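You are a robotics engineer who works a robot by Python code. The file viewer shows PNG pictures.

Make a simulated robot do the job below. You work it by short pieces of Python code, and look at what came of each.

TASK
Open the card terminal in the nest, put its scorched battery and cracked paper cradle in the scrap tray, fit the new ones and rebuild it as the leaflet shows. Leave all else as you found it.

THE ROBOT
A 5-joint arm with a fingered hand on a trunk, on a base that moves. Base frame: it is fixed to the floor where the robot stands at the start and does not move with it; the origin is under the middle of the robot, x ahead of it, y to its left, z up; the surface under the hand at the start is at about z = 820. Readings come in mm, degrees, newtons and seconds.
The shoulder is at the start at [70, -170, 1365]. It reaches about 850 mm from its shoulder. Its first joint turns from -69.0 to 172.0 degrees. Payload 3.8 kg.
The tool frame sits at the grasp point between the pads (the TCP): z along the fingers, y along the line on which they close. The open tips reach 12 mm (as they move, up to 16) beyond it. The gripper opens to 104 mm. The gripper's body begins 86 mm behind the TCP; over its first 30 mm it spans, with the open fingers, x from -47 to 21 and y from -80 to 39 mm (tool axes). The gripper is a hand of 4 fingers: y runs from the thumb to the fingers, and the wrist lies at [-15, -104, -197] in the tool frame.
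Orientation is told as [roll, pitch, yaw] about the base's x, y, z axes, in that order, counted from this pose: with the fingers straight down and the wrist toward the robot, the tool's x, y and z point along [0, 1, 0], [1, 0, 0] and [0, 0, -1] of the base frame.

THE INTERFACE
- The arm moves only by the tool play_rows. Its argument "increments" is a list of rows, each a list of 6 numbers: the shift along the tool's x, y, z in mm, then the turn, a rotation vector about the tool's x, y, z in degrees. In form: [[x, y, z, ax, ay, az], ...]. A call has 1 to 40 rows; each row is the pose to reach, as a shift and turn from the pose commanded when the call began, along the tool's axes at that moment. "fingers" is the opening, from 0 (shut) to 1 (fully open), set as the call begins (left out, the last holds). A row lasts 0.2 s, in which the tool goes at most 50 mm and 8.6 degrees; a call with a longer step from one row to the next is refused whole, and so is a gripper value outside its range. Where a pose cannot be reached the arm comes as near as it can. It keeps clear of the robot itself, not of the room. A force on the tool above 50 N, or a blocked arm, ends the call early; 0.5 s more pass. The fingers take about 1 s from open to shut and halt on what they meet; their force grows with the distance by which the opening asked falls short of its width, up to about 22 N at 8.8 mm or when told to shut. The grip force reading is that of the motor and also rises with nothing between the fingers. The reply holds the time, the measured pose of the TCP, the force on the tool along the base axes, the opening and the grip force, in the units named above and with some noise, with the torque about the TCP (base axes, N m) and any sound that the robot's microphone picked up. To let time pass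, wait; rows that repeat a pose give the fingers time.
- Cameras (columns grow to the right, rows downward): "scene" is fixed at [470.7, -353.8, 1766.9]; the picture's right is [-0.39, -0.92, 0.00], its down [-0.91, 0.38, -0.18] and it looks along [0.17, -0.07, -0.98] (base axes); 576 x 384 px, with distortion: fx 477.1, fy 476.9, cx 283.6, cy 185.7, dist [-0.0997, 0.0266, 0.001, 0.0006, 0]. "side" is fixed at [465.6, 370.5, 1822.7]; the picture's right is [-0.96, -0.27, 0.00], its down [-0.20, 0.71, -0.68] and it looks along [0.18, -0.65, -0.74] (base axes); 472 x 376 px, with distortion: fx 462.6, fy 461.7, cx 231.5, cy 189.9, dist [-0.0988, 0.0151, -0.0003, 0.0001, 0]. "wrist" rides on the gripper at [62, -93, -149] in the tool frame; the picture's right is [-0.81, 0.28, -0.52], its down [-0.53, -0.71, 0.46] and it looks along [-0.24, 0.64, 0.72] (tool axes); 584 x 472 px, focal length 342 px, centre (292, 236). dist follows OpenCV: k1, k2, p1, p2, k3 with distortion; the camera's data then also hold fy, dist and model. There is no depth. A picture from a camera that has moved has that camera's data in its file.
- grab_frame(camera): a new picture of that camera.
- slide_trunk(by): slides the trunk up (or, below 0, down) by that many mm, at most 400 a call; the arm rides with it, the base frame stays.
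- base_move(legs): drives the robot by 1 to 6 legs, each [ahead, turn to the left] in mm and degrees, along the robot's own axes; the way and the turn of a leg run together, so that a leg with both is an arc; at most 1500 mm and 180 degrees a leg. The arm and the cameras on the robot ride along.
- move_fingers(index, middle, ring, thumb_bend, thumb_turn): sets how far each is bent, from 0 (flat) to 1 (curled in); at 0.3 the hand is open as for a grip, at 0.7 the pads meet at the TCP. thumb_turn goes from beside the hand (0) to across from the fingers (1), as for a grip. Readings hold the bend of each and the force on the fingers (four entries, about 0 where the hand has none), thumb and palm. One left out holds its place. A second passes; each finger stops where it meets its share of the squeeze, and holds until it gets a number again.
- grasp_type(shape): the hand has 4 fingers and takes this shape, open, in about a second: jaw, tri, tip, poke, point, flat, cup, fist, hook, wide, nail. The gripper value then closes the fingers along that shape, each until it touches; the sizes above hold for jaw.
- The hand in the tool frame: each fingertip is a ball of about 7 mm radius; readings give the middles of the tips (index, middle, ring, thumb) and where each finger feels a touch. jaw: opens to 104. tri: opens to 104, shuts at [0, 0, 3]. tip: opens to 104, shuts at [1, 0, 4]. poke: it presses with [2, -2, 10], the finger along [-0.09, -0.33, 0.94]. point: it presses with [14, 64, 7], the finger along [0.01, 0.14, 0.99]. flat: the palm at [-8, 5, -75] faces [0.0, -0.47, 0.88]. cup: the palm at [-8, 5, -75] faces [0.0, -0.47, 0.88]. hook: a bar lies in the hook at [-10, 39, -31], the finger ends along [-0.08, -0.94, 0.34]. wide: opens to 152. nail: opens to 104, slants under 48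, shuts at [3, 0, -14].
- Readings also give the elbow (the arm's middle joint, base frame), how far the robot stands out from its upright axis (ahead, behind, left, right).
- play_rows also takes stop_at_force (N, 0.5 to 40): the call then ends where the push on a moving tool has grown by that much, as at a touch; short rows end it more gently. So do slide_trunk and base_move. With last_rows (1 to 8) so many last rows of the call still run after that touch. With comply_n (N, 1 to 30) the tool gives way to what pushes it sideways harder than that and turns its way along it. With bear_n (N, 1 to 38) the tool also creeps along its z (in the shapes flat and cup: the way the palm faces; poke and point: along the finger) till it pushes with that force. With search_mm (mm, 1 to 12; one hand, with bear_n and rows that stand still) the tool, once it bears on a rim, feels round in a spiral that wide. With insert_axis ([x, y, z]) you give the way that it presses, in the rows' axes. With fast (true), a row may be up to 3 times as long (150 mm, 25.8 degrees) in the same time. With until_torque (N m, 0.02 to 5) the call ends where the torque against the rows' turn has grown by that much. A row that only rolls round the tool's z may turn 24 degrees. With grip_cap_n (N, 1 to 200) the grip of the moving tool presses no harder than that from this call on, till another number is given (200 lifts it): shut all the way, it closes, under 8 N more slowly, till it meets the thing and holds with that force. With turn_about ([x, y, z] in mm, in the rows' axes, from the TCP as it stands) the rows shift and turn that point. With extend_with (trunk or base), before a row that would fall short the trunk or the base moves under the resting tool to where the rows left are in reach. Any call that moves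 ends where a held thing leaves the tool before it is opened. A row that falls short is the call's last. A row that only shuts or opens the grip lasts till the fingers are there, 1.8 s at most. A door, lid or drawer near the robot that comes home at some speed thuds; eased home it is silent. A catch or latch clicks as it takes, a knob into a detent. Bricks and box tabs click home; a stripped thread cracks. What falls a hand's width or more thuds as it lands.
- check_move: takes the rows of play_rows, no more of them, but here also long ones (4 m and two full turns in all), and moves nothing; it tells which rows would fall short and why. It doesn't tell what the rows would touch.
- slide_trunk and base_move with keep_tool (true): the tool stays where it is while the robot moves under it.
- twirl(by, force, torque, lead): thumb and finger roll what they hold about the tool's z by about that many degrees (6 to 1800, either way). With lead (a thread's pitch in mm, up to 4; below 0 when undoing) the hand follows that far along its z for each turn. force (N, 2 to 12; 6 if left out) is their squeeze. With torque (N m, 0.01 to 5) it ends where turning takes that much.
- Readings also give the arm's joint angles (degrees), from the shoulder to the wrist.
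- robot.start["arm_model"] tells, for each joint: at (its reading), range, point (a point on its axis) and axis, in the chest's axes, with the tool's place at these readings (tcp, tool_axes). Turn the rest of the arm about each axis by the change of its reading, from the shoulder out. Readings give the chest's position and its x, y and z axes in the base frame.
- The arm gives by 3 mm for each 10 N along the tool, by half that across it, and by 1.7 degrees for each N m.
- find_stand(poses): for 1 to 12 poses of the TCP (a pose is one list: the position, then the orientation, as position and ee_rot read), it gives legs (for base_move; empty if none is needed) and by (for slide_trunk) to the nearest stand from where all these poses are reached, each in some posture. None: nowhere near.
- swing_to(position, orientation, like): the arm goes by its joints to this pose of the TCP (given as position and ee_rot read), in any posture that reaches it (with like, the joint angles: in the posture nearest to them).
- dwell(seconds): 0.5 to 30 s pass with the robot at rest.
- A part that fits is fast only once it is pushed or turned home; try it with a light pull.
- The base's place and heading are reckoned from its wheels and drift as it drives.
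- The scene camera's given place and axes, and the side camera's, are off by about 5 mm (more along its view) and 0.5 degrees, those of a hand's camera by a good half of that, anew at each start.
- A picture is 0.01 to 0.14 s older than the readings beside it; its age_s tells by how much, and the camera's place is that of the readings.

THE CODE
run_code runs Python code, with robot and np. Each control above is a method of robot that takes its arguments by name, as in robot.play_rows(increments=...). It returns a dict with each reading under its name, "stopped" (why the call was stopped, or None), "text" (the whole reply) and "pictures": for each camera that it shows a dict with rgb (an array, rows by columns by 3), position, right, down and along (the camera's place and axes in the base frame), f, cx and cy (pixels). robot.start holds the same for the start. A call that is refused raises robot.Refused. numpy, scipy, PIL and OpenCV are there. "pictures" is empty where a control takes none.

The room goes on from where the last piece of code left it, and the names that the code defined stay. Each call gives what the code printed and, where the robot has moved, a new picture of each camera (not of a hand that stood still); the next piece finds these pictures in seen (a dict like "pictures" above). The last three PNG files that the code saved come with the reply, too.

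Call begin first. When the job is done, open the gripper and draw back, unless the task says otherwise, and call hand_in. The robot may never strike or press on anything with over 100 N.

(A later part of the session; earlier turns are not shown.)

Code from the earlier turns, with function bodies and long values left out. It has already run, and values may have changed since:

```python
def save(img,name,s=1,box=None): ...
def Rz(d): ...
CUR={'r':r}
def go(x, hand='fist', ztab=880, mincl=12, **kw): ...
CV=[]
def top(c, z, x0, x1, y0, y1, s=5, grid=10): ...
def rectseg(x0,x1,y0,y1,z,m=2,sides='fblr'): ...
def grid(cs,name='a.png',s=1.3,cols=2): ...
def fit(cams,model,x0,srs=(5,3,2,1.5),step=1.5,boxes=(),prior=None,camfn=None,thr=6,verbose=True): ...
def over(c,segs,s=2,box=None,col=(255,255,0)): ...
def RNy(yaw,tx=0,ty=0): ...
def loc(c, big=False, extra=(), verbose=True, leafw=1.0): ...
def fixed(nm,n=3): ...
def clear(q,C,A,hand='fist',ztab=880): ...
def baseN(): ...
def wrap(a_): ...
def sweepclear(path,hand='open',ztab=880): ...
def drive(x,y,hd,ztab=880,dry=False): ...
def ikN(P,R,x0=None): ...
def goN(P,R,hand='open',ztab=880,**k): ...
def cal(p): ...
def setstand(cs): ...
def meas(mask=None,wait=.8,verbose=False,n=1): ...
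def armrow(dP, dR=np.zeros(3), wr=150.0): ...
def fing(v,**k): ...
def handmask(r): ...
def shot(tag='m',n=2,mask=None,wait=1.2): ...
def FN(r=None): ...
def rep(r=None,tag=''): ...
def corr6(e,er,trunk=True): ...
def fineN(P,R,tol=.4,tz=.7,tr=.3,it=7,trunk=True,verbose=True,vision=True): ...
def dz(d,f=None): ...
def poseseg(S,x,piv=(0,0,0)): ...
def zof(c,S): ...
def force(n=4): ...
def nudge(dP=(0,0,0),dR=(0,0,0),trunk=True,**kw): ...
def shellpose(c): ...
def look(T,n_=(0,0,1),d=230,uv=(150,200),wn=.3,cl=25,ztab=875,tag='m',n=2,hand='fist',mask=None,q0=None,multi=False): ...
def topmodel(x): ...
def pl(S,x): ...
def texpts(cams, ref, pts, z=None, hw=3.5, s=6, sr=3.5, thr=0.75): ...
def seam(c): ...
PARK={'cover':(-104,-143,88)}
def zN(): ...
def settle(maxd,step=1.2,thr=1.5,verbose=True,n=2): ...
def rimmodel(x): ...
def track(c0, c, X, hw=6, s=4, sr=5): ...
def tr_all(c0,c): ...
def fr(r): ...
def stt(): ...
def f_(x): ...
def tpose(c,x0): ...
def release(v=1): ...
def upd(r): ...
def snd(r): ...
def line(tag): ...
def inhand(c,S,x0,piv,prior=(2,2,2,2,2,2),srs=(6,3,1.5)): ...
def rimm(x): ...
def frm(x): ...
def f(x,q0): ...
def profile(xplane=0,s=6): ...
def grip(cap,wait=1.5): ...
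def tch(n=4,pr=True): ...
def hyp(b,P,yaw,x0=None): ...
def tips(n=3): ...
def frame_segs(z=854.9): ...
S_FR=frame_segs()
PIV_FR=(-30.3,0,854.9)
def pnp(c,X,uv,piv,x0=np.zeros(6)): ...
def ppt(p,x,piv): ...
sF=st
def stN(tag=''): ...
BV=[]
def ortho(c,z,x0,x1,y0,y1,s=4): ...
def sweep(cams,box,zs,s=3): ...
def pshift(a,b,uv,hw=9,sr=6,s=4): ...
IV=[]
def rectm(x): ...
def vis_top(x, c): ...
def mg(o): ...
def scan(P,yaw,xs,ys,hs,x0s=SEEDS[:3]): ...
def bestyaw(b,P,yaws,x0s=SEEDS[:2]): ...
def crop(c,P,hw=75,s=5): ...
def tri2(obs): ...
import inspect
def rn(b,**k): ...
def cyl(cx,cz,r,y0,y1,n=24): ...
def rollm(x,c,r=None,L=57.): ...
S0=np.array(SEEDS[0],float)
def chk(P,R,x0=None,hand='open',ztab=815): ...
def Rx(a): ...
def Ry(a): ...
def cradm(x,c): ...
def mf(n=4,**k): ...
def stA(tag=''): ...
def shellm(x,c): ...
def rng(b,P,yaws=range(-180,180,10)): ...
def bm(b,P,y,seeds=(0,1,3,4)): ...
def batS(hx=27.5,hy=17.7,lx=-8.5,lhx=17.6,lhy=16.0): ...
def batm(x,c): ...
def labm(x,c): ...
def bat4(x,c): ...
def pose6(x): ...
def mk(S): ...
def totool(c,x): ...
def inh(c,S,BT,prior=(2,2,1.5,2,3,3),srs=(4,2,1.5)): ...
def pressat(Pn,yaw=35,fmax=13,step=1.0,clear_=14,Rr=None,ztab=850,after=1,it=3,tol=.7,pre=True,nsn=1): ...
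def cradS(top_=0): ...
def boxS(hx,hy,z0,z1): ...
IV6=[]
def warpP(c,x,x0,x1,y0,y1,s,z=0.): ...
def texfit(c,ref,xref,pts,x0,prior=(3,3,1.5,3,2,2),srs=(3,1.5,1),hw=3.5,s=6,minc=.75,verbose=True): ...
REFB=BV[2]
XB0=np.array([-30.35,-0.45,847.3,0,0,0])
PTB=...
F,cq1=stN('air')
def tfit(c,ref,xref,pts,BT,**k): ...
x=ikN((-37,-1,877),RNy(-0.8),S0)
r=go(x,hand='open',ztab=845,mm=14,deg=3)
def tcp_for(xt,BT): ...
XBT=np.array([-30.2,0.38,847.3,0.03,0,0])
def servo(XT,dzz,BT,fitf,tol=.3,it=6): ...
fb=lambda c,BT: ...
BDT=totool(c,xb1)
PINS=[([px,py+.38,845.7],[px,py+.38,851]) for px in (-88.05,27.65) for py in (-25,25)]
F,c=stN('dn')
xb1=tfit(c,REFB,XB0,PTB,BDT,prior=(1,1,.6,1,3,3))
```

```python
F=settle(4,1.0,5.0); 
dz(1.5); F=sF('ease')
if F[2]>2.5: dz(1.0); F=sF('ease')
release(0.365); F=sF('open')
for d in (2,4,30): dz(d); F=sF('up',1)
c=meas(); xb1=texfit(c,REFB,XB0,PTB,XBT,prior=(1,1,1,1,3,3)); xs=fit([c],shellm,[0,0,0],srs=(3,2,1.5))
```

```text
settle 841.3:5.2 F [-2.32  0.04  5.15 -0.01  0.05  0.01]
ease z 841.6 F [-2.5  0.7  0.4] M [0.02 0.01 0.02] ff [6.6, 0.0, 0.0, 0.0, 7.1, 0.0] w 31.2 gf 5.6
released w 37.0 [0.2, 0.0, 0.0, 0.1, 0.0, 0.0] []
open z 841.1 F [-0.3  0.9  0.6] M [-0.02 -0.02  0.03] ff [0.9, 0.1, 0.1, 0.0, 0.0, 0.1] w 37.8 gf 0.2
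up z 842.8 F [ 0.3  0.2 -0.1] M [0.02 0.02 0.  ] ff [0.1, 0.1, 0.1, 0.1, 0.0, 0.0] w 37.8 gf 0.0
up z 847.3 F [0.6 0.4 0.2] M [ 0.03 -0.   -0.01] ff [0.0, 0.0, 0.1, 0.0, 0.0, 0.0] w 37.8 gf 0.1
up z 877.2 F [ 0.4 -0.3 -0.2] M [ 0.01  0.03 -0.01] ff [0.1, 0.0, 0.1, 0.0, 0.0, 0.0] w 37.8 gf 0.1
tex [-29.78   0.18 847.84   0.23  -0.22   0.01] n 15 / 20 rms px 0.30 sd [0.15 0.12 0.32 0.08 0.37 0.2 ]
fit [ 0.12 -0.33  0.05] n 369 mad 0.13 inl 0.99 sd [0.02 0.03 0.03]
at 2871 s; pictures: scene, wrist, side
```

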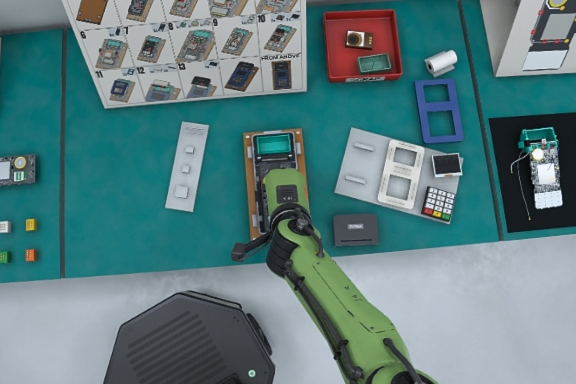

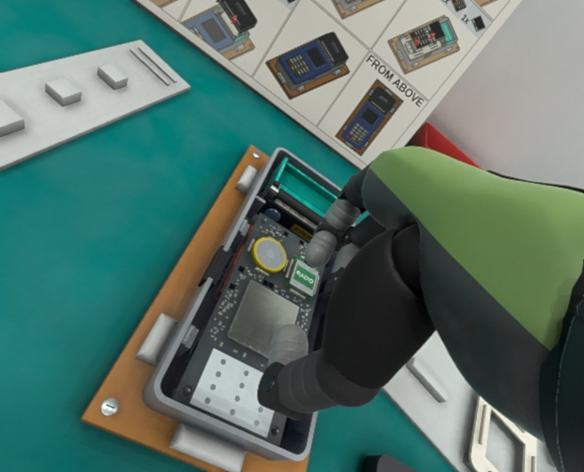

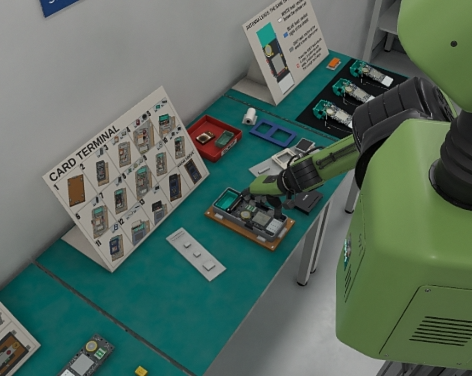

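```python
dz(15)
upd(robot.grasp_type(shape='poke')); upd(robot.dwell(seconds=1)); T=tips(); TP=T[0].copy()
pressat((23.5,-2,847.3),yaw=0,clear_=16,fmax=5,tol=.6,it=3,dmax=3)
dz(20); upd(robot.grasp_type(shape='fist'))
c=look((-30,0,847),(-0.1,0,1),190,uv=(150,200),ztab=875,wn=.5); c=loc(c); BV2=[c]
xb1=texfit(c,REFB,XB0,PTB,XBT,prior=(1,1,1,1,3,3)); xs=fit([c],shellm,[0,0,0],srs=(3,2,1.5))
FP=[]
for T,n_,d,uv in [((0,-247,835),(-0.1,0,1),190,(150,200)),((0,-247,835),(-0.1,0.5,1),190,(150,200))]:
    c=look(T,n_,d,uv=uv,ztab=870,wn=.5); c=loc(c); FP.append(c)
grid(BV2+FP+[PARK['frame']['c']],'a.png',1.5)
print(PIV_FR,len(S_FR)); print([(np.round(a,1).tolist(),np.round(b,1).tolist()) for a,b in [s[:2] for s in S_FR]])
```

```text
bend [0.71, 0.93, 0.95, 1.0, 1.0] idx [2.  1.3 3.2] mid [ -8.7  -4.  -47.2] ring [-24.4  -6.7 -55.7] thb [  5.7  -3.2 -40.6]
chk ([-52.2, 76.8, 101.7, -27.2, 97.2, 1345.0], 13.8, [29.0, 'table'])
1.3:1.4 1.7:0.4 -0.3:4.2 1.0:7.9 F [-0.5 -1.8  7.9] touch [[25.9, 2.0, 846.6], None, None, None]
look [ -53.38   78.22   91.66   -1.1    27.73 1395.41] [-2.34  0.36  0.89 18.79  7.67  6.06] [21.4, 'table']
loc [-0.15  0.15  0.69 -0.02  0.02 -0.  ] edges 283 mad 0.09 leaf 77 mad 0.04 sd [0.15 0.06 0.12]
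tex [-29.66   0.23 847.71   0.26  -0.25   0.12] n 19 / 20 rms px 0.15 sd [0.07 0.07 0.19 0.06 0.24 0.15]
fit [0.09 0.02 0.02] n 423 mad 0.11 inl 0.93 sd [0.03 0.02 0.02]
look [ -50.04   73.3    76.11  -15.4    -4.67 1394.78] [ -5.61  14.    17.01  14.31 -19.88   8.78] [22.7, 'table']
loc [-0.42  0.24  0.5   0.01  0.    0.03] edges 193 mad 0.16 leaf 6 mad 0.27 sd [0.12 0.14 0.2 ]
look [ -49.81   73.18   76.63  -17.57   -3.5  1393.49] [-6.51 13.49 19.63 21.17  0.1   3.92] [22.5, 'table']
loc [-0.39  0.21 -0.38  0.01  0.02  0.01] edges 188 mad 0.12 leaf 5 mad 0.29 sd [0.11 0.13 0.17]
(-30.3, 0, 854.9) 12
[([-95.5, -27.3, 854.9], [-95.5, 27.3, 854.9]), ([34.8, -27.3, 854.9], [34.8, 27.3, 854.9]), ([-86.5, 36.3, 854.9], [25.8, 36.3, 854.9]), ([-86.5, -36.3, 854.9], [25.8, -36.3, 854.9]), ([-80.3, -19.7, 854.9], [-80.3, 19.7, 854.9]), ([-36.8, -19.7, 854.9], [-36.8, 19.7, 854.9]), ([-78.3, 21.7, 854.9], [-38.8, 21.7, 854.9]), ([-78.3, -21.7, 854.9], [-38.8, -21.7, 854.9]), ([-10.5, -19.7, 854.9], [-10.5, 19.7, 854.9]), ([21.2, -19.7, 854.9], [21.2, 19.7, 854.9]), ([-8.5, 21.7, 854.9], [19.2, 21.7, 854.9]), ([-8.5, -21.7, 854.9], [19.2, -21.7, 854.9])]
at 2906 s; pictures: scene, wrist, side, a.png
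```

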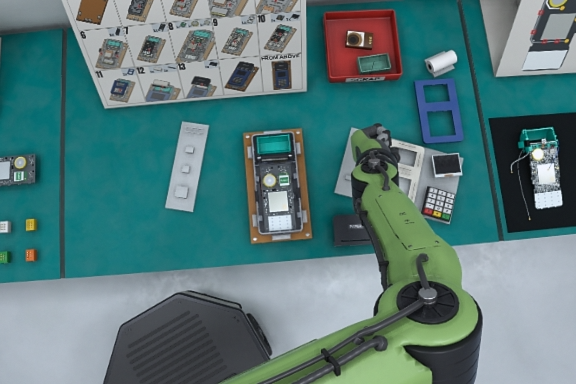

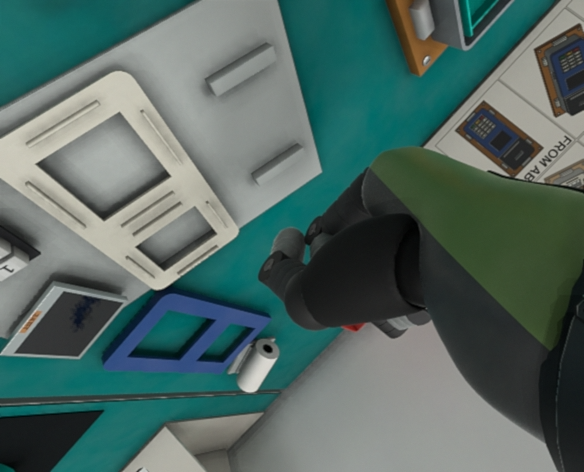

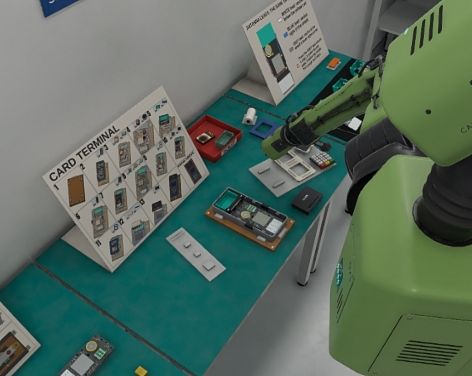

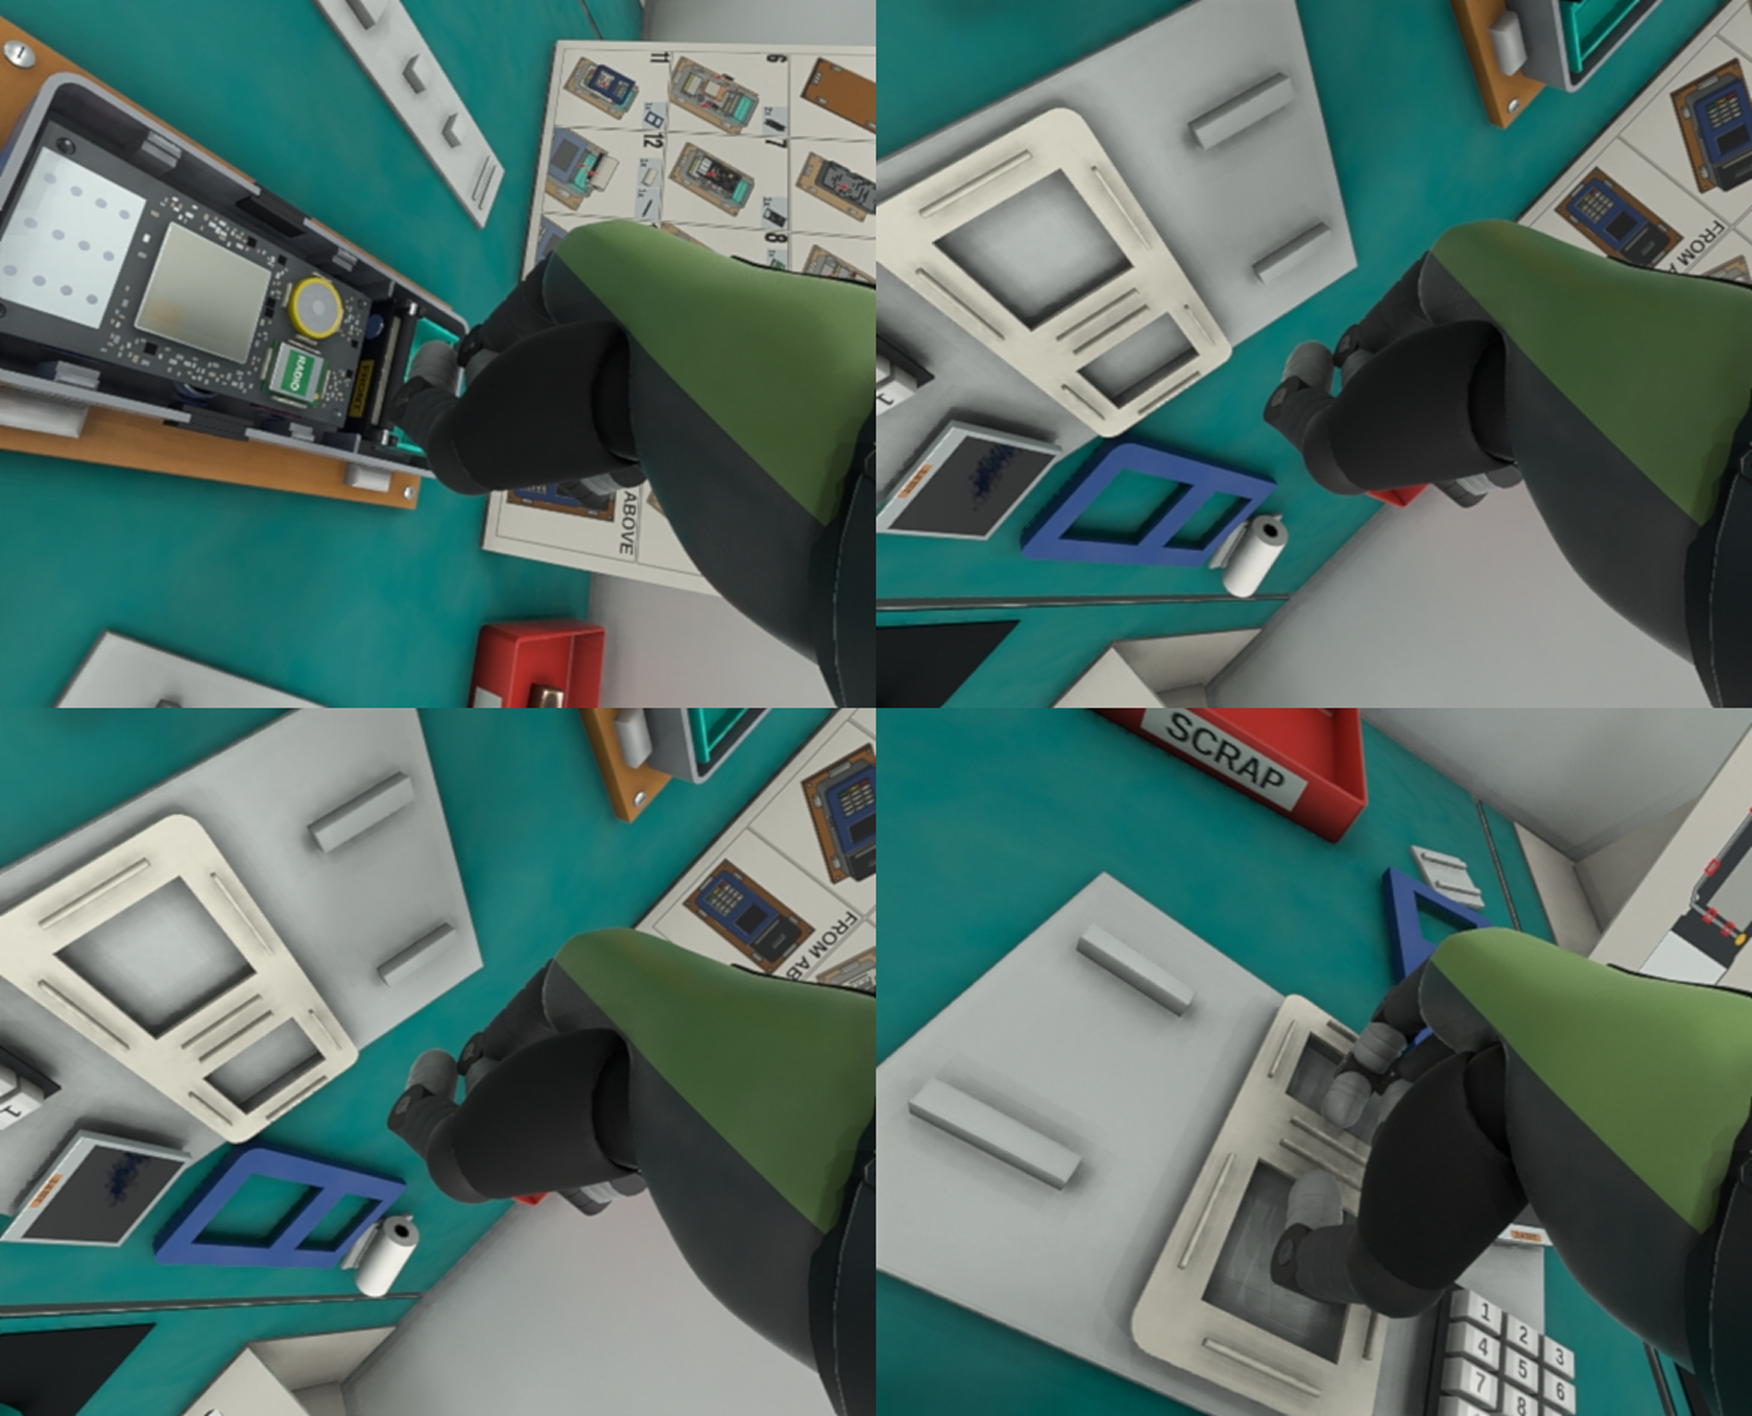

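```python
for c in (BV[0],BV[4]): texfit(c,REFB,XB0,PTB,XB0,prior=(1,1,1,1,3,3))
SF=[(np.array(a)-PIV_FR,np.array(b)-PIV_FR) for a,b in [s[:2] for s in S_FR]]
xf=fit(FP,mk(SF),[-0.2,-247.4,834.3,-18.9,0,0],srs=(4,2,1.5),prior=[3,3,1,3,1,1])
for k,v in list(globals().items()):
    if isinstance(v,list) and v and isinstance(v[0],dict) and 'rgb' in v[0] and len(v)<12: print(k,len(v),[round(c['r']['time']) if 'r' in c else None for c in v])
```

```text
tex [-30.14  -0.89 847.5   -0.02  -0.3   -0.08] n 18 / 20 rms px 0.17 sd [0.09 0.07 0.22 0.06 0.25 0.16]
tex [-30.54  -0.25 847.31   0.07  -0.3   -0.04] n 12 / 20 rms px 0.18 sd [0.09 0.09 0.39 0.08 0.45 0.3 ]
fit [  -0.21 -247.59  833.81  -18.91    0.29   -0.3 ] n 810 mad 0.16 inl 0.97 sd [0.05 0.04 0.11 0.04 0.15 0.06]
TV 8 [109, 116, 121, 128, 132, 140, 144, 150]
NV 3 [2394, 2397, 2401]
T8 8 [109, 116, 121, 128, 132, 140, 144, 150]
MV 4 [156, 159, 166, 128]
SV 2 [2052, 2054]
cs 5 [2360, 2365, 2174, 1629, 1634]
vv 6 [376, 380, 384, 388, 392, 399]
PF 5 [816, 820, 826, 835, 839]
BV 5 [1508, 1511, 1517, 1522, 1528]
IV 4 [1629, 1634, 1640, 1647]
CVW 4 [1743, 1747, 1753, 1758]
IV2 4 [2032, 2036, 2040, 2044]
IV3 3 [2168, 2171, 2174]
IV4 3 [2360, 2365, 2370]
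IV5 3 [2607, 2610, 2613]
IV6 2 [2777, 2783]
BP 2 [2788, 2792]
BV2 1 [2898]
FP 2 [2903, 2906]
at 2906 s; pictures: none, as the robot has not moved
```

```python
al=[c for c in CV if 1000<c['r']['time']<1430]
print([(round(c['r']['time']),c['r']['shape'],np.round(c['position']).astype(int).tolist()) for c in al if c['r']['shape']=='fist'])
fs=[c for c in al if c['r']['shape']=='fist' and abs(c['position'][1])<130]
print(len(fs))
save(np.hstack([top(c,855.4,-105,45,-48,48,6,10) for c in (IV[2],IV6[1],BV2[0])]),'a.png')
```

```text
[(1178, 'fist', [-30, 7, 1152]), (1179, 'fist', [-36, 0, 1153]), (1289, 'fist', [-90, -57, 1017]), (1293, 'fist', [-98, -8, 1021])]
4
at 2906 s; pictures: a.png
```

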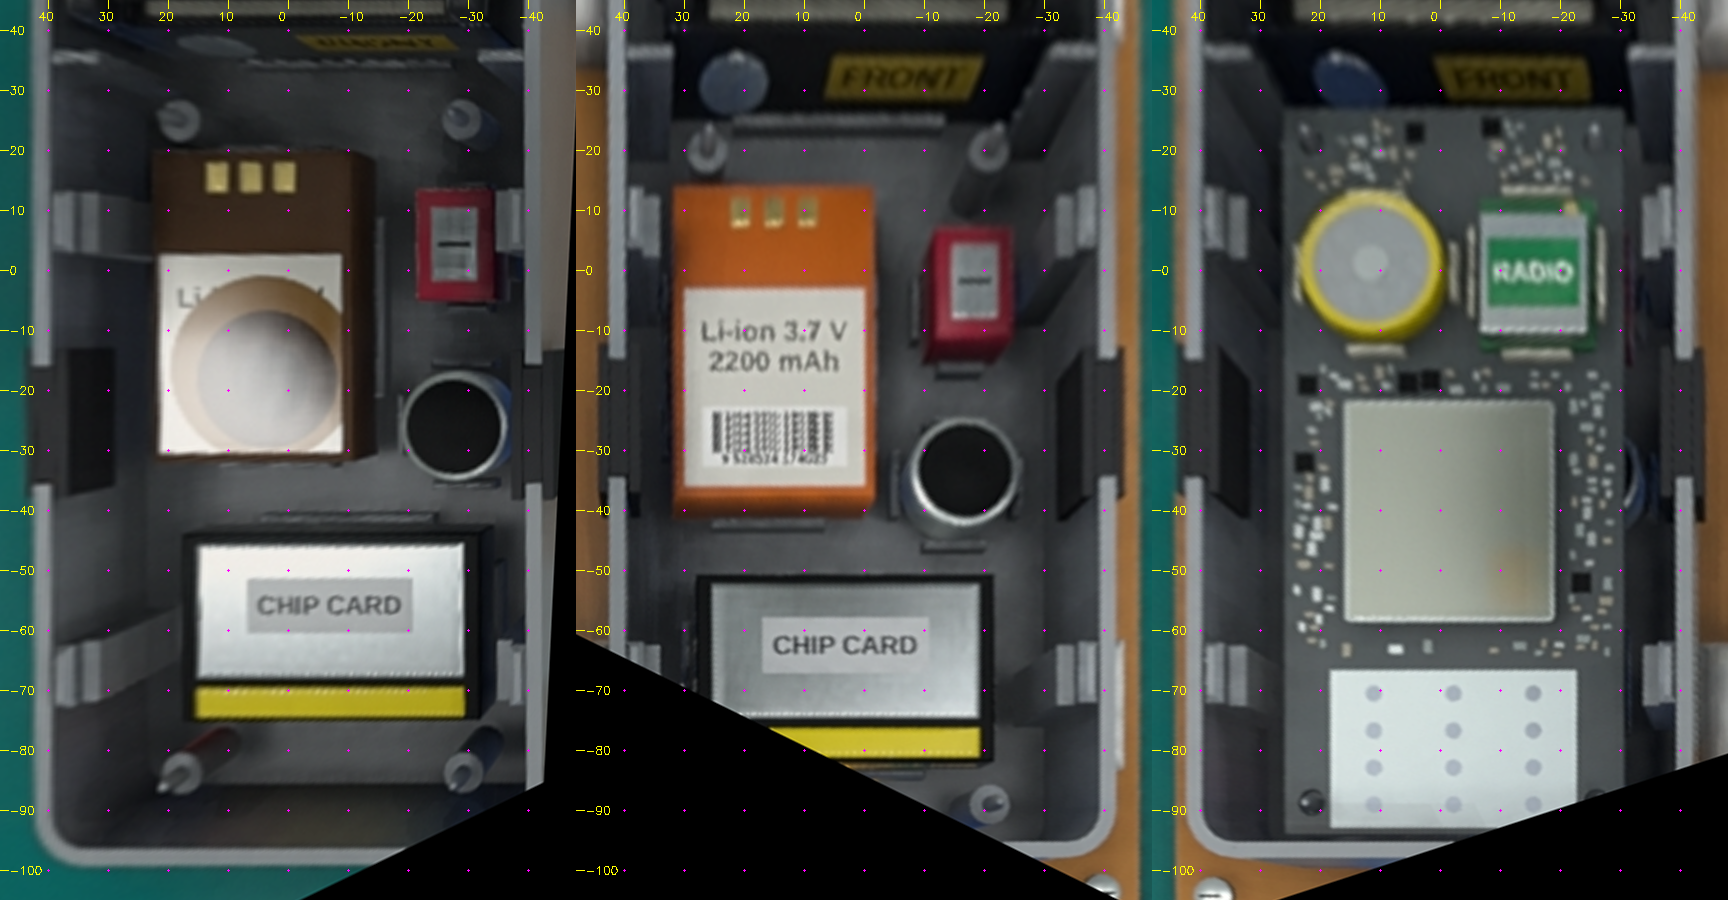

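```python
fs2=fs[2:]+[PARK['display']['c_seat']]
for c in fs[2:]:
    xs=fit([c],shellm,[0,0,0],srs=(3,2,1.5)); x=fit([c],mk(SF),[-30.3,0,854.9,0,0,0],srs=(3,2,1.5),prior=[3,3,.02,3,.02,.02]); print('rel',np.round(x[:2]-xs[:2],2),round(x[3]-xs[2],2))
save(np.hstack([top(c,855.4,-105,45,-48,48,7,10) for c in fs[2:]]),'a.png')
def sfm(x,c):
    S=rectseg(-x[6],x[6],-x[7],x[7],0,m=9); return mk(S)(x,c)
x=fit(FP,sfm,np.r_[xf,65.15,36.3],srs=(2,1.5),prior=[1,1,.02,1,.02,.02,1,1])
```

```text
fit [-0.5  -0.42  0.16] n 362 mad 0.20 inl 0.79 sd [0.44 0.02 0.03]
fit [-30.43  -0.55 854.9    0.13   0.     0.  ] n 314 mad 0.16 inl 0.97 sd [0.04 0.03 0.01 0.06 0.01 0.01]
rel [-29.93  -0.13] -0.03
fit [-0.12 -0.02  0.16] n 395 mad 0.19 inl 0.92 sd [0.25 0.02 0.03]
fit [-30.26  -0.16 854.9    0.22   0.    -0.  ] n 339 mad 0.12 inl 0.93 sd [0.03 0.02 0.01 0.04 0.01 0.01]
rel [-30.14  -0.13] 0.05
fit [  -0.29 -247.57  833.81  -18.96    0.29   -0.3    65.15   36.19] n 426 mad 0.13 inl 1.00 sd [0.04 0.03 0.01 0.04 0.01 0.01 0.04 0.03]
at 2906 s; pictures: a.png
```

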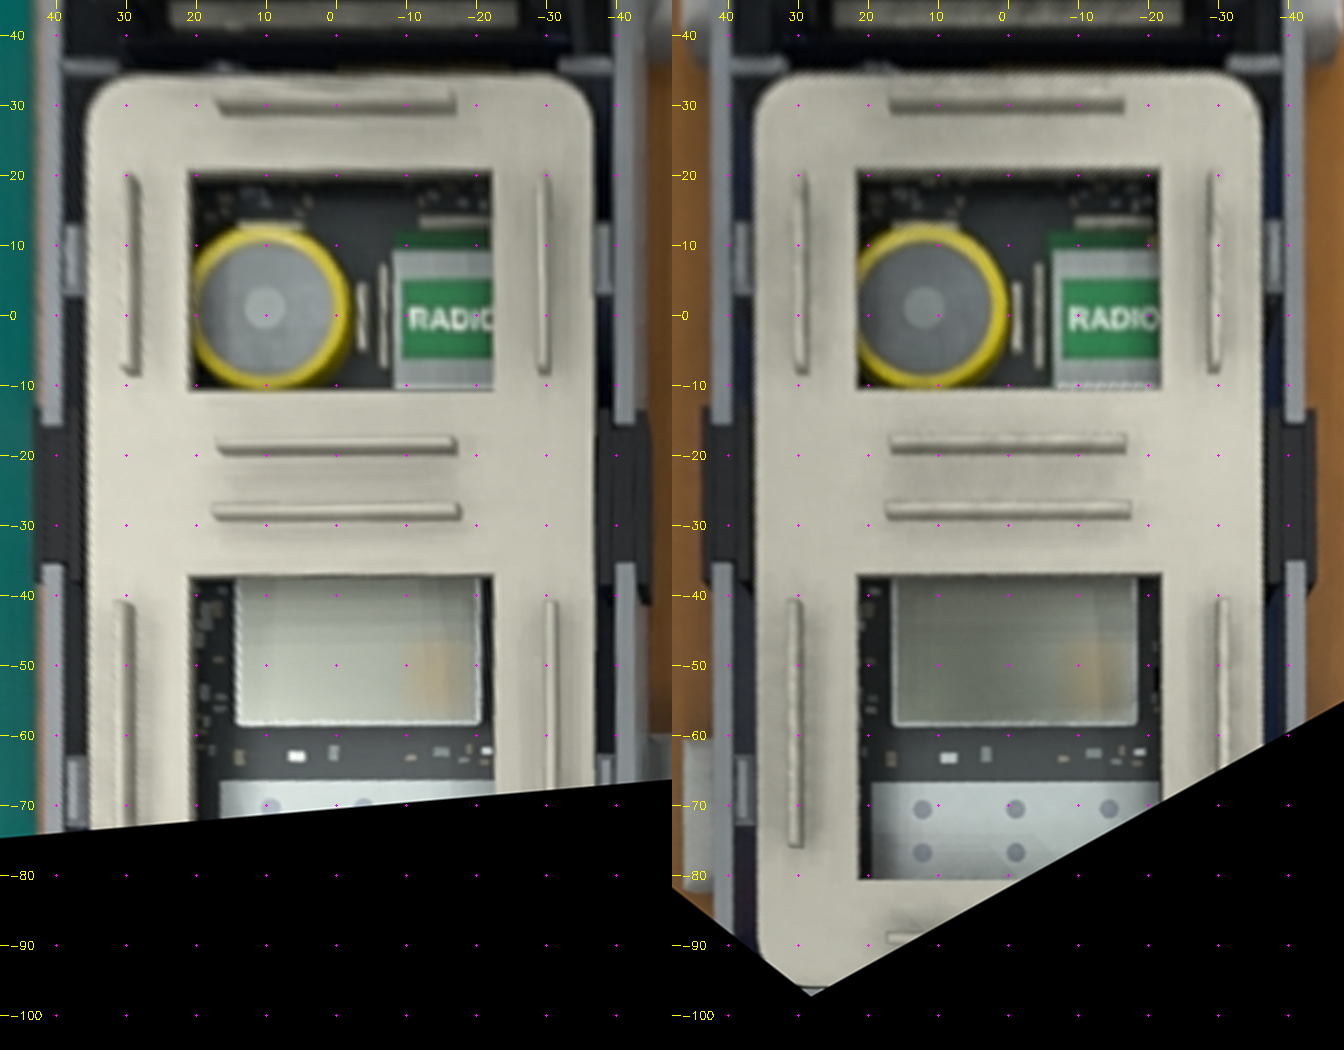

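```python
xfp=np.array([-0.25,-247.58,833.9,-18.94,0.3,-0.3])
R_=RNy(-18.94); PFr=xfp[:3]+Rz(-18.94)@np.array([5.85,-1.3,-10.3]); print(PFr,chk(PFr,R_,S0,ztab=800))
x=ikN(PFr+[0,0,60],R_,S0); go(x,hand='fist',ztab=852)
upd(robot.grasp_type(shape='nail')); fing(0.31,grip_cap_n=200); upd(robot.dwell(seconds=1.5)); T=tips()
dz(-46)
c=fineN(PFr+[0,0,11],R_,tol=.4,tz=1.5,tr=.3,it=5)
SFV=[(np.array(a,float),np.array(b,float)) for a,b in [([-56,36.2,0],[56,36.2,0]),([-65.15,-10,0],[-65.15,27,0]),([65.15,18,0],[65.15,27,0]),([-48,21.7,0],[-8.5,21.7,0]),([-50,-5,0],[-50,19.7,0]),([-6.5,10,0],[-6.5,19.7,0]),([21.8,21.7,0],[49.5,21.7,0]),([19.8,10,0],[19.8,19.7,0]),([51.5,12,0],[51.5,19.7,0])]]
xf=fit([c],mk(SFV),xfp,srs=(3,2,1.5),prior=[3,3,.02,3,.02,.02]); print(totool(c,xf)[0])
save(over(c,mk(SFV)(xf,c),3,(150,170,400,470)),'a.png')
```

```text
[   4.86 -250.71  823.6 ] ([-53.3, 72.4, 58.8, 4.9, 108.6, 1319.1], 12.7, [10.6, 'table'])
bend [0.69, 0.93, 0.95, 0.5, 1.0] idx [  2.2  23.9 -14.4] mid [ -9.   -3.7 -46.8] ring [-25.4  -7.3 -55. ] thb [  0.8 -24.  -15.4]
Traceback (most recent call last):
  File "code35", line 3, in meas
    return loc(shot(n=n,wait=wait,mask=mask),verbose=verbose)
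  File "code31", line 37, in loc
    S=landmarks()+list(extra);ns=[max(1,int(np.linalg.norm(np.array(s_[1])-s_[0])/3)) for s_ in S];P,D,I=samp(S,ns)
      ~~~~~~~~~^^
  File "code31", line 30, in landmarks
    def landmarks(): return NEST+m_big(BIG,None)+m_big(STR,None)+m_big(SML,None)
                                 ~~~~~^^^^^^^^^^
  File "code27", line 17, in m_big
    def m_big(x,c): return xf(rectseg(-x[3],x[3],-x[4],x[4],x[5]),x[0],x[1],x[2])
                           ~~^^^^^^^^^^^^^^^^^^^^^^^^^^^^^^^^^^^^^^^^^^^^^^^^^^^^
TypeError: 'numpy.ndarray' object is not callable
at 2921 s; pictures: scene, wrist, side
```

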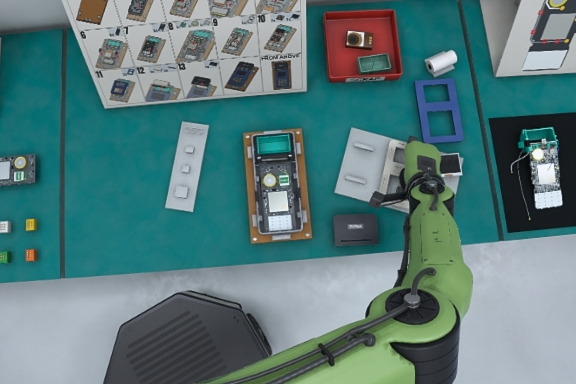

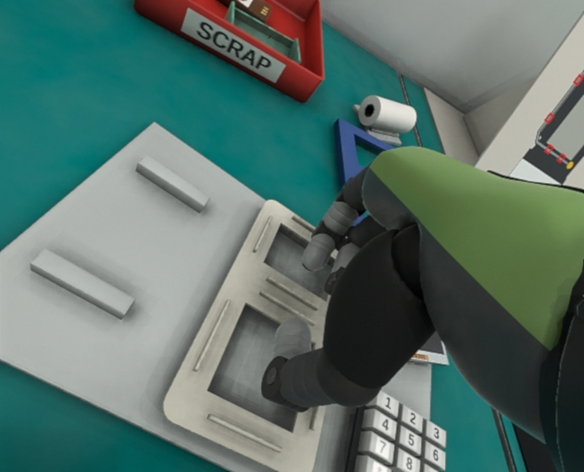

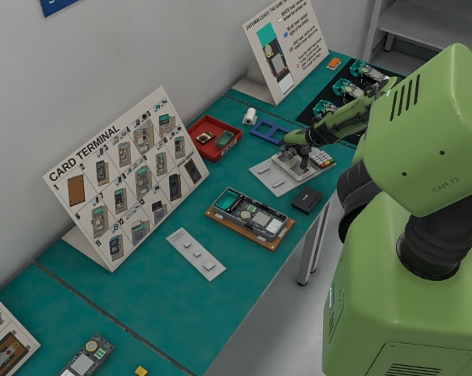

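```python
def xf(S,cx,cy,yaw):
    Rr=Rz(yaw); t=np.array([cx,cy,0.]); return [(Rr@np.array(s_[0],float)+t,Rr@np.array(s_[1],float)+t)+tuple(s_[2:]) for s_ in S]
import types,re
bad=set()
for k,f in list(globals().items()):
    if isinstance(f,types.FunctionType):
        try: s_=inspect.getsource(f)
        except Exception: continue
        for nm in f.__code__.co_names:
            if nm in globals() and not callable(globals()[nm]) and re.search(r'(?<![\w.])'+nm+r'\(',s_): bad.add((k,nm))
print(bad)
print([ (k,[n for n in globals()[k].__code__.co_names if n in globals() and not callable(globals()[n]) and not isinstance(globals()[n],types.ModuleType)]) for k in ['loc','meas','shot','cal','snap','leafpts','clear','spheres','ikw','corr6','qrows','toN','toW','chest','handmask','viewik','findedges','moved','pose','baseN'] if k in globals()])
c=fineN(PFr+[0,0,11],R_,tol=.4,tz=1.5,tr=.3,it=5); print(c['dloc'])
SFV=[(np.array(a,float),np.array(b,float)) for a,b in [([-56,36.2,0],[56,36.2,0]),([-65.15,-10,0],[-65.15,27,0]),([65.15,18,0],[65.15,27,0]),([-48,21.7,0],[-8.5,21.7,0]),([-50,-5,0],[-50,19.7,0]),([-6.5,10,0],[-6.5,19.7,0]),([21.8,21.7,0],[49.5,21.7,0]),([19.8,10,0],[19.8,19.7,0]),([51.5,12,0],[51.5,19.7,0])]]
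xfr=fit([c],mk(SFV),xfp,srs=(3,2,1.5),prior=[3,3,.02,3,.02,.02]); print(totool(c,xfr)[0])
save(over(c,mk(SFV)(xfr,c),3,(150,170,400,470)),'a.png')
```

```text
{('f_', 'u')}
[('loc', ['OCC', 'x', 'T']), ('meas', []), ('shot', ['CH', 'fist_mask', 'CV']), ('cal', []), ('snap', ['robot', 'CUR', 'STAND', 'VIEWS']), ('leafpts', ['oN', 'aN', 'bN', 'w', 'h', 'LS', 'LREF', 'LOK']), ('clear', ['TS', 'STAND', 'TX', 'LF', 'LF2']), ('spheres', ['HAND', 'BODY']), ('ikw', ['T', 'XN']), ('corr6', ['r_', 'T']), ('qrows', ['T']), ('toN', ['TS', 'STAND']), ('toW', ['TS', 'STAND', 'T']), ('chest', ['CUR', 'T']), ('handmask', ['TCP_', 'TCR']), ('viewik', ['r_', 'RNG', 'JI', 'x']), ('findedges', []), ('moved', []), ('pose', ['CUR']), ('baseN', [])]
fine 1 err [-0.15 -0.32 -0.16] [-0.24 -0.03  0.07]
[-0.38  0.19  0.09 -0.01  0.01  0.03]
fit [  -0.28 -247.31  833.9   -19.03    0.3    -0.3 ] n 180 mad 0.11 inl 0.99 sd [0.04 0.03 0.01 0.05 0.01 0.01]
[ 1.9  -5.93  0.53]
at 2925 s; pictures: scene, wrist, side, a.png
```

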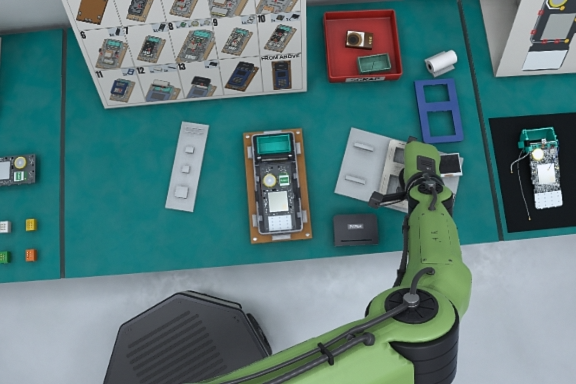

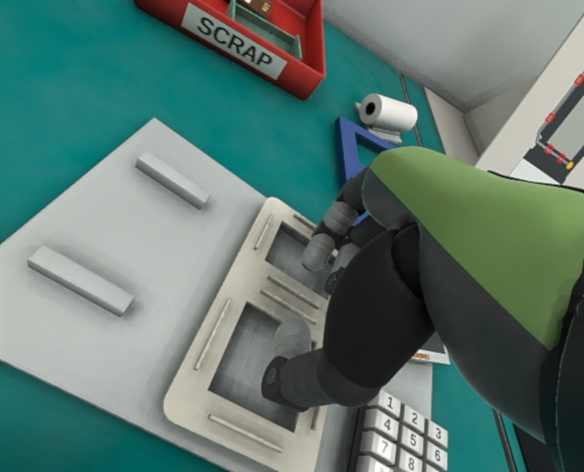

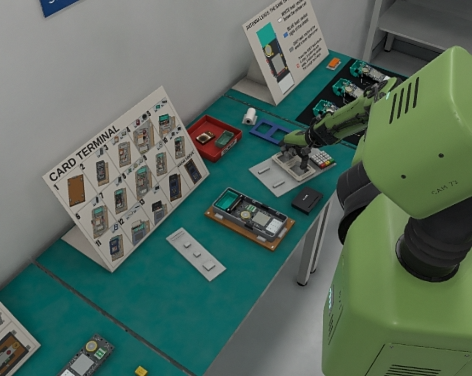

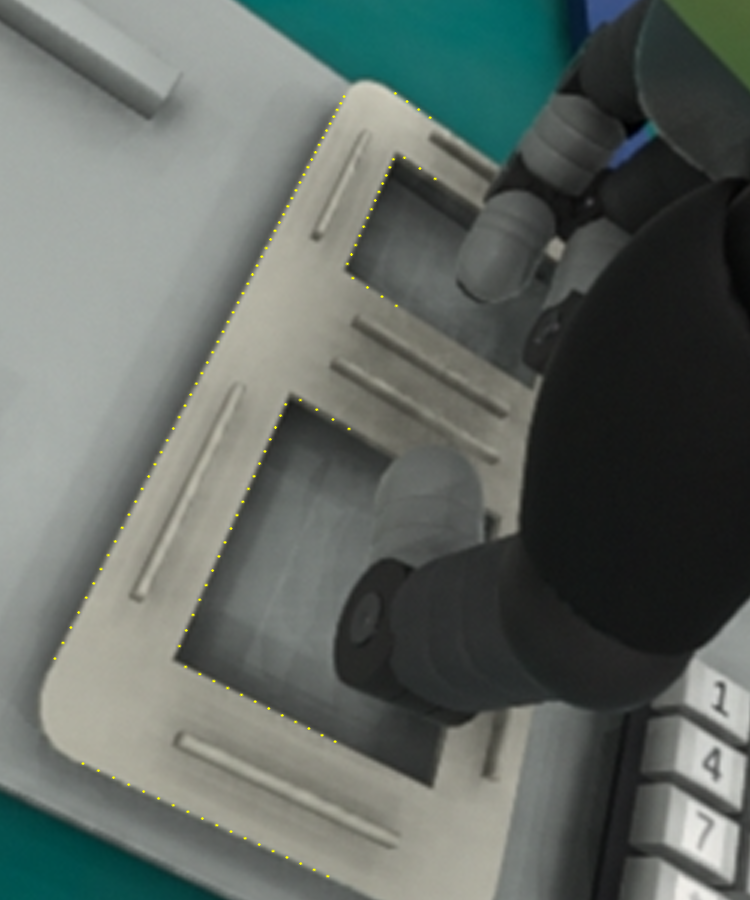

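```python
dz(-7); F=sF('dn',1); c=meas(); dz(-(c['P'][2]-823.9)); F,c=stN('dn')
grip(3); grip(6)
F,cf0=stN('g')
xfr=fit([cf0],mk(SFV),xfp,srs=(4,2,1.5),prior=[3,3,.3,3,1,1]); FT=totool(cf0,xfr); print(FT[0])
w0=CUR['r']['width']
for d in (1.5,1.5,2,5):
    dz(d); F=sF('up')
    if CUR['r']['width']<w0-3: break
F,cf1=stN('air')
xfr=inh(cf1,SFV,FT,prior=(2,2,.5,2,4,4)); print(totool(cf1,xfr)[0])
```

```text
dn z 827.5 F [ 0.9  0.2 -0.3] M [ 0.01 -0.01 -0.02] ff [0.0, 0.1, 0.0, 0.0, 0.0, 0.0] w 33.0 gf 0.0
dn z 824.0 F [ 0.  -0.2  0.4] M [-0.01 -0.01 -0.02] ff [0.0, 0.0, 0.1, 0.1, 0.1, 0.0] w 33.0 gf 0.1
    P [   4.7 -251.   824.3] touch [] tips [[28.0, -256.5, 838.8], [-17.8, -242.4, 839.6]]
grip w 20.3 2.8 [4.7, 0.0, 0.0, 0.0, 6.2, 0.1] tips [[3.5, 16.8, -12.5], [-9.1, -4.2, -53.2], [-25.5, -6.4, -61.1], [3.3, -19.7, -15.1]] touch [[-0.1, 11.8, -7.9], None, None, [3.3, -13.3, -8.9]] F [0.1  0.03 2.3 ]
grip w 19.7 5.4 [5.9, 0.0, 0.0, 0.1, 7.4, 0.1] tips [[3.5, 16.8, -12.5], [-8.6, -2.8, -56.1], [-25.2, -4.6, -62.3], [3.3, -19.7, -15.1]] touch [[0.2, 12.4, -8.3], None, None, [3.0, -13.5, -9.5]] F [-0.54  0.04  2.9 ]
g z 824.4 F [-0.2  0.5  2.3] M [0.03 0.01 0.06] ff [5.8, 0.0, 0.0, 0.1, 7.6, 0.1] w 19.7 gf 4.9
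    P [   4.4 -251.1  824.9] touch [[16.2, -255.2, 832.8], [-7.8, -243.7, 833.7]] tips [[21.4, -253.1, 837.5], [-13.2, -241.5, 839.9]]
fit [  -0.63 -247.1   833.72  -18.88   -0.16    0.94] n 152 mad 0.11 inl 0.92 sd [0.07 0.08 0.14 0.07 0.46 0.22]
[ 2.11 -6.02 -8.82]
up z 825.4 F [0.2 0.1 1.2] M [-0.01  0.01  0.02] ff [4.4, 0.0, 0.0, 0.1, 5.4, 0.1] w 19.2 gf 4.7
up z 827.4 F [0.6 0.1 0. ] M [ 0.02  0.02 -0.02] ff [3.7, 0.0, 0.0, 0.0, 6.2, 0.0] w 18.8 gf 4.6
up z 828.4 F [-0.1 -0.4 -0. ] M [ 0.02 -0.02 -0.01] ff [5.6, 0.1, 0.1, 0.0, 8.4, 0.0] w 18.2 gf 4.7
up z 833.0 F [ 0.2 -0.2 -0.2] M [-0.03  0.01 -0.02] ff [5.7, 0.1, 0.0, 0.0, 8.4, 0.0] w 18.2 gf 5.3
air z 833.0 F [-0.1 -0.4  0.2] M [ 0.02 -0.   -0.  ] ff [5.8, 0.1, 0.1, 0.0, 8.4, 0.0] w 18.2 gf 4.6
    P [   5.3 -251.   833.5] touch [[17.1, -254.8, 841.6], [-6.4, -242.4, 841.3]] tips [[21.3, -253.5, 847.4], [-10.3, -241.9, 848.4]]
fit [   0.13 -246.68  842.28  -20.69    0.18    1.24] n 165 mad 0.11 inl 0.93 sd [0.09 0.14 0.21 0.08 1.03 0.31]
[ 2.37 -6.26 -8.76]
at 2944 s; pictures: scene, wrist, side
```

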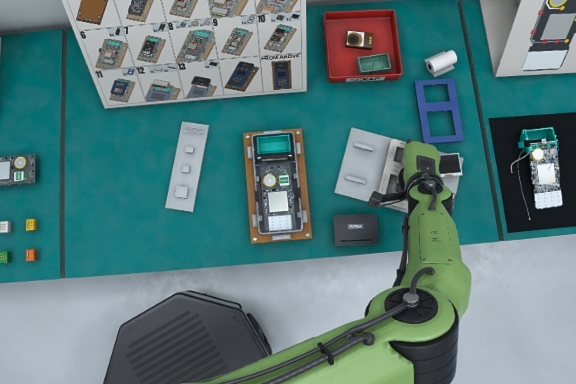

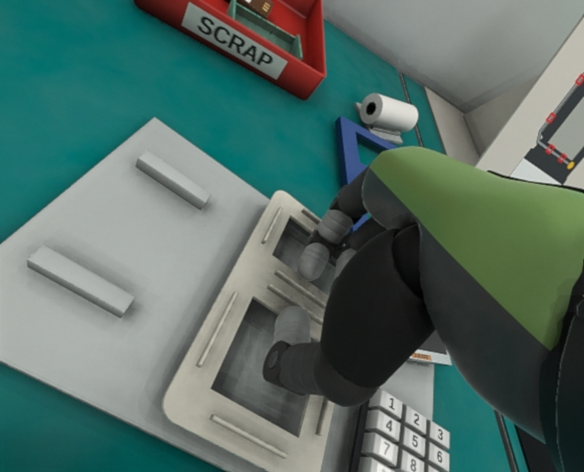

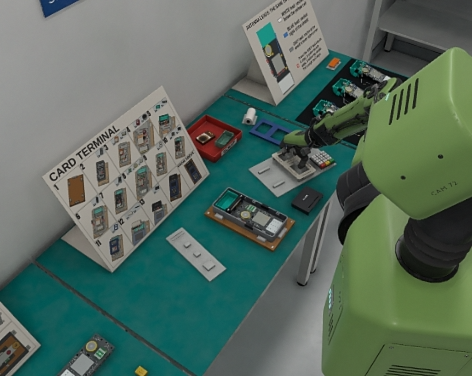

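```python
FT=totool(cf1,xfr)
dz(42); print(CUR['r']['width'])
XFT=np.array([-29.95,0.0,854.9,0.02,0,0])
P_,R_=tcp_for(XFT+[0,0,32,0,0,0],FT); print(chk(P_-[0,0,32],R_,S0))
x=ikN(P_,R_,S0); r=go(x,hand='open',ztab=845,mm=12,deg=2.5); print(np.round(x),r['stopped'],r['width'],r['finger forces'])
c=meas(); xfr=inh(c,SFV,FT,prior=(2,2,.5,2,4,4)); FT=totool(c,xfr); print(FT[0])
xs=fit([c],shellm,[0,0,0],srs=(3,2,1.5))
save(over(c,mk(SFV)(xfr,c),3,(130,150,400,470)),'a.png')
```

```text
18.2
([-43.7, 55.1, 95.1, -23.1, 72.4, 1401.0], 11.2, [18.9, 'table'])
[ -44.   55.   95.  -23.   72. 1433.] None 18.2 [5.6, 0.1, 0.0, 0.1, 10.2, 0.0]
fit [-29.04   0.22 887.98  -0.18  -3.2   -0.78] n 154 mad 0.16 inl 0.90 sd [0.12 0.09 0.23 0.1  1.2  0.36]
[ 2.03 -6.24 -8.57]
fit [ 0.34 -0.06  0.02] n 310 mad 0.22 inl 0.96 sd [0.03 0.04 0.03]
at 2953 s; pictures: scene, wrist, side, a.png
```

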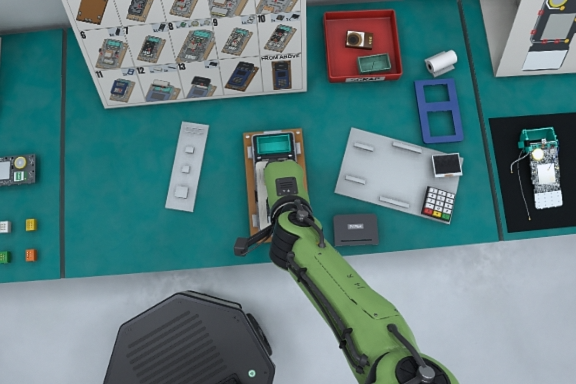

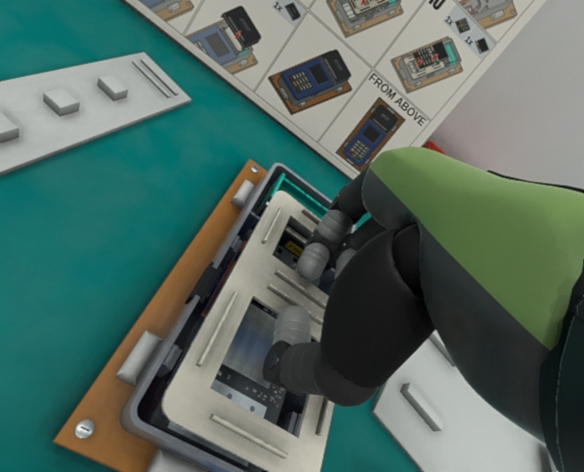

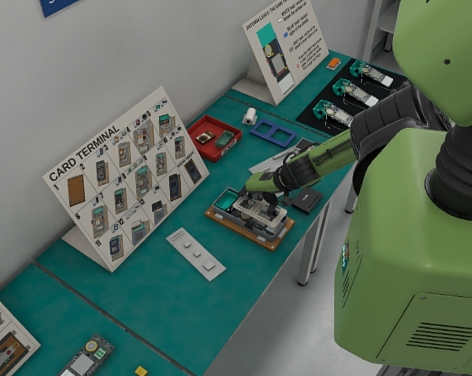

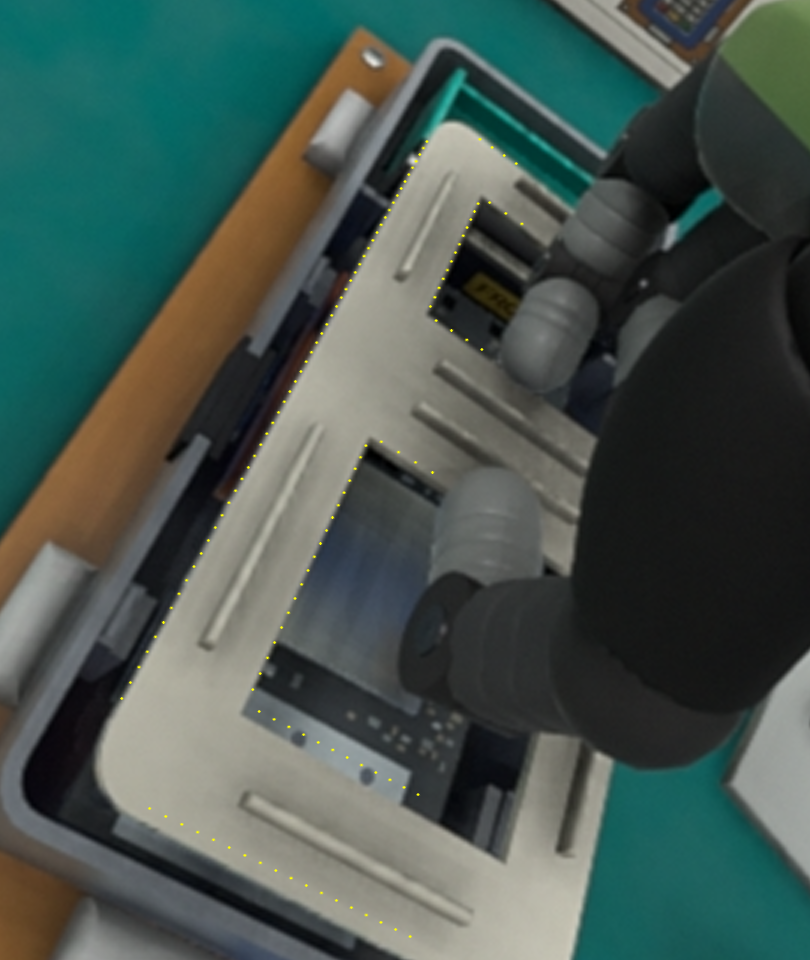

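```python
SFW=SFV+[(np.array(a,float),np.array(b,float)) for a,b in [([-54,-36.2,0],[-32,-36.2,0]),([-48,-21.7,0],[-36,-21.7,0]),([-50,-19,0],[-50,-5,0])]]
best_=None
for dx in (0,-1.5):
  for dzz in (0,1.5):
    for pt in (-1,1.5,3):
        x=fit([c],mk(SFW),xfr+[dx,0,dzz,0,2,pt],srs=(6,4,2,1.5),prior=[3,3,2,3,5,5],verbose=False); sc=fit.n*fit.inl; print(np.round(x,2),fit.n,round(fit.inl,2))
        if best_ is None or sc>best_[0]: best_=(sc,x)
xfr=fit([c],mk(SFW),best_[1],srs=(2,1.5),prior=[3,3,2,3,5,5]); FT=totool(c,xfr); print(FT[0])
save(over(c,mk(SFW)(xfr,c),3,(130,150,400,470)),'a.png')
```

```text
[-31.48   1.08 888.71  -0.31   3.37  -0.18] 205 1.0
[-28.94   0.46 886.74  -0.24   1.69  -0.34] 181 0.84
[-28.95   0.46 886.75  -0.25   1.72  -0.28] 180 0.85
[-29.07   0.57 887.05  -0.3    2.11  -0.06] 176 0.89
[-29.14   0.64 887.22  -0.34   2.35   0.13] 176 0.9
[-29.05   0.15 888.45  -0.12  -5.81  -1.09] 160 0.88
[-31.5    1.1  888.75  -0.31   3.41  -0.14] 206 1.0
[-31.52   1.1  888.76  -0.32   3.45  -0.1 ] 206 1.0
[-31.52   1.11 888.77  -0.32   3.46  -0.1 ] 205 0.99
[-31.55   1.13 888.83  -0.33   3.52  -0.05] 208 0.99
[-31.56   1.13 888.84  -0.34   3.55  -0.03] 207 0.99
[-31.57   1.14 888.86  -0.34   3.56  -0.02] 207 0.99
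fit [-31.58   1.15 888.86  -0.34   3.61   0.01] n 207 mad 0.18 inl 0.99 sd [0.12 0.09 0.21 0.08 0.33 0.24]
[ 3.02 -8.73 -9.52]
at 2953 s; pictures: a.png
```

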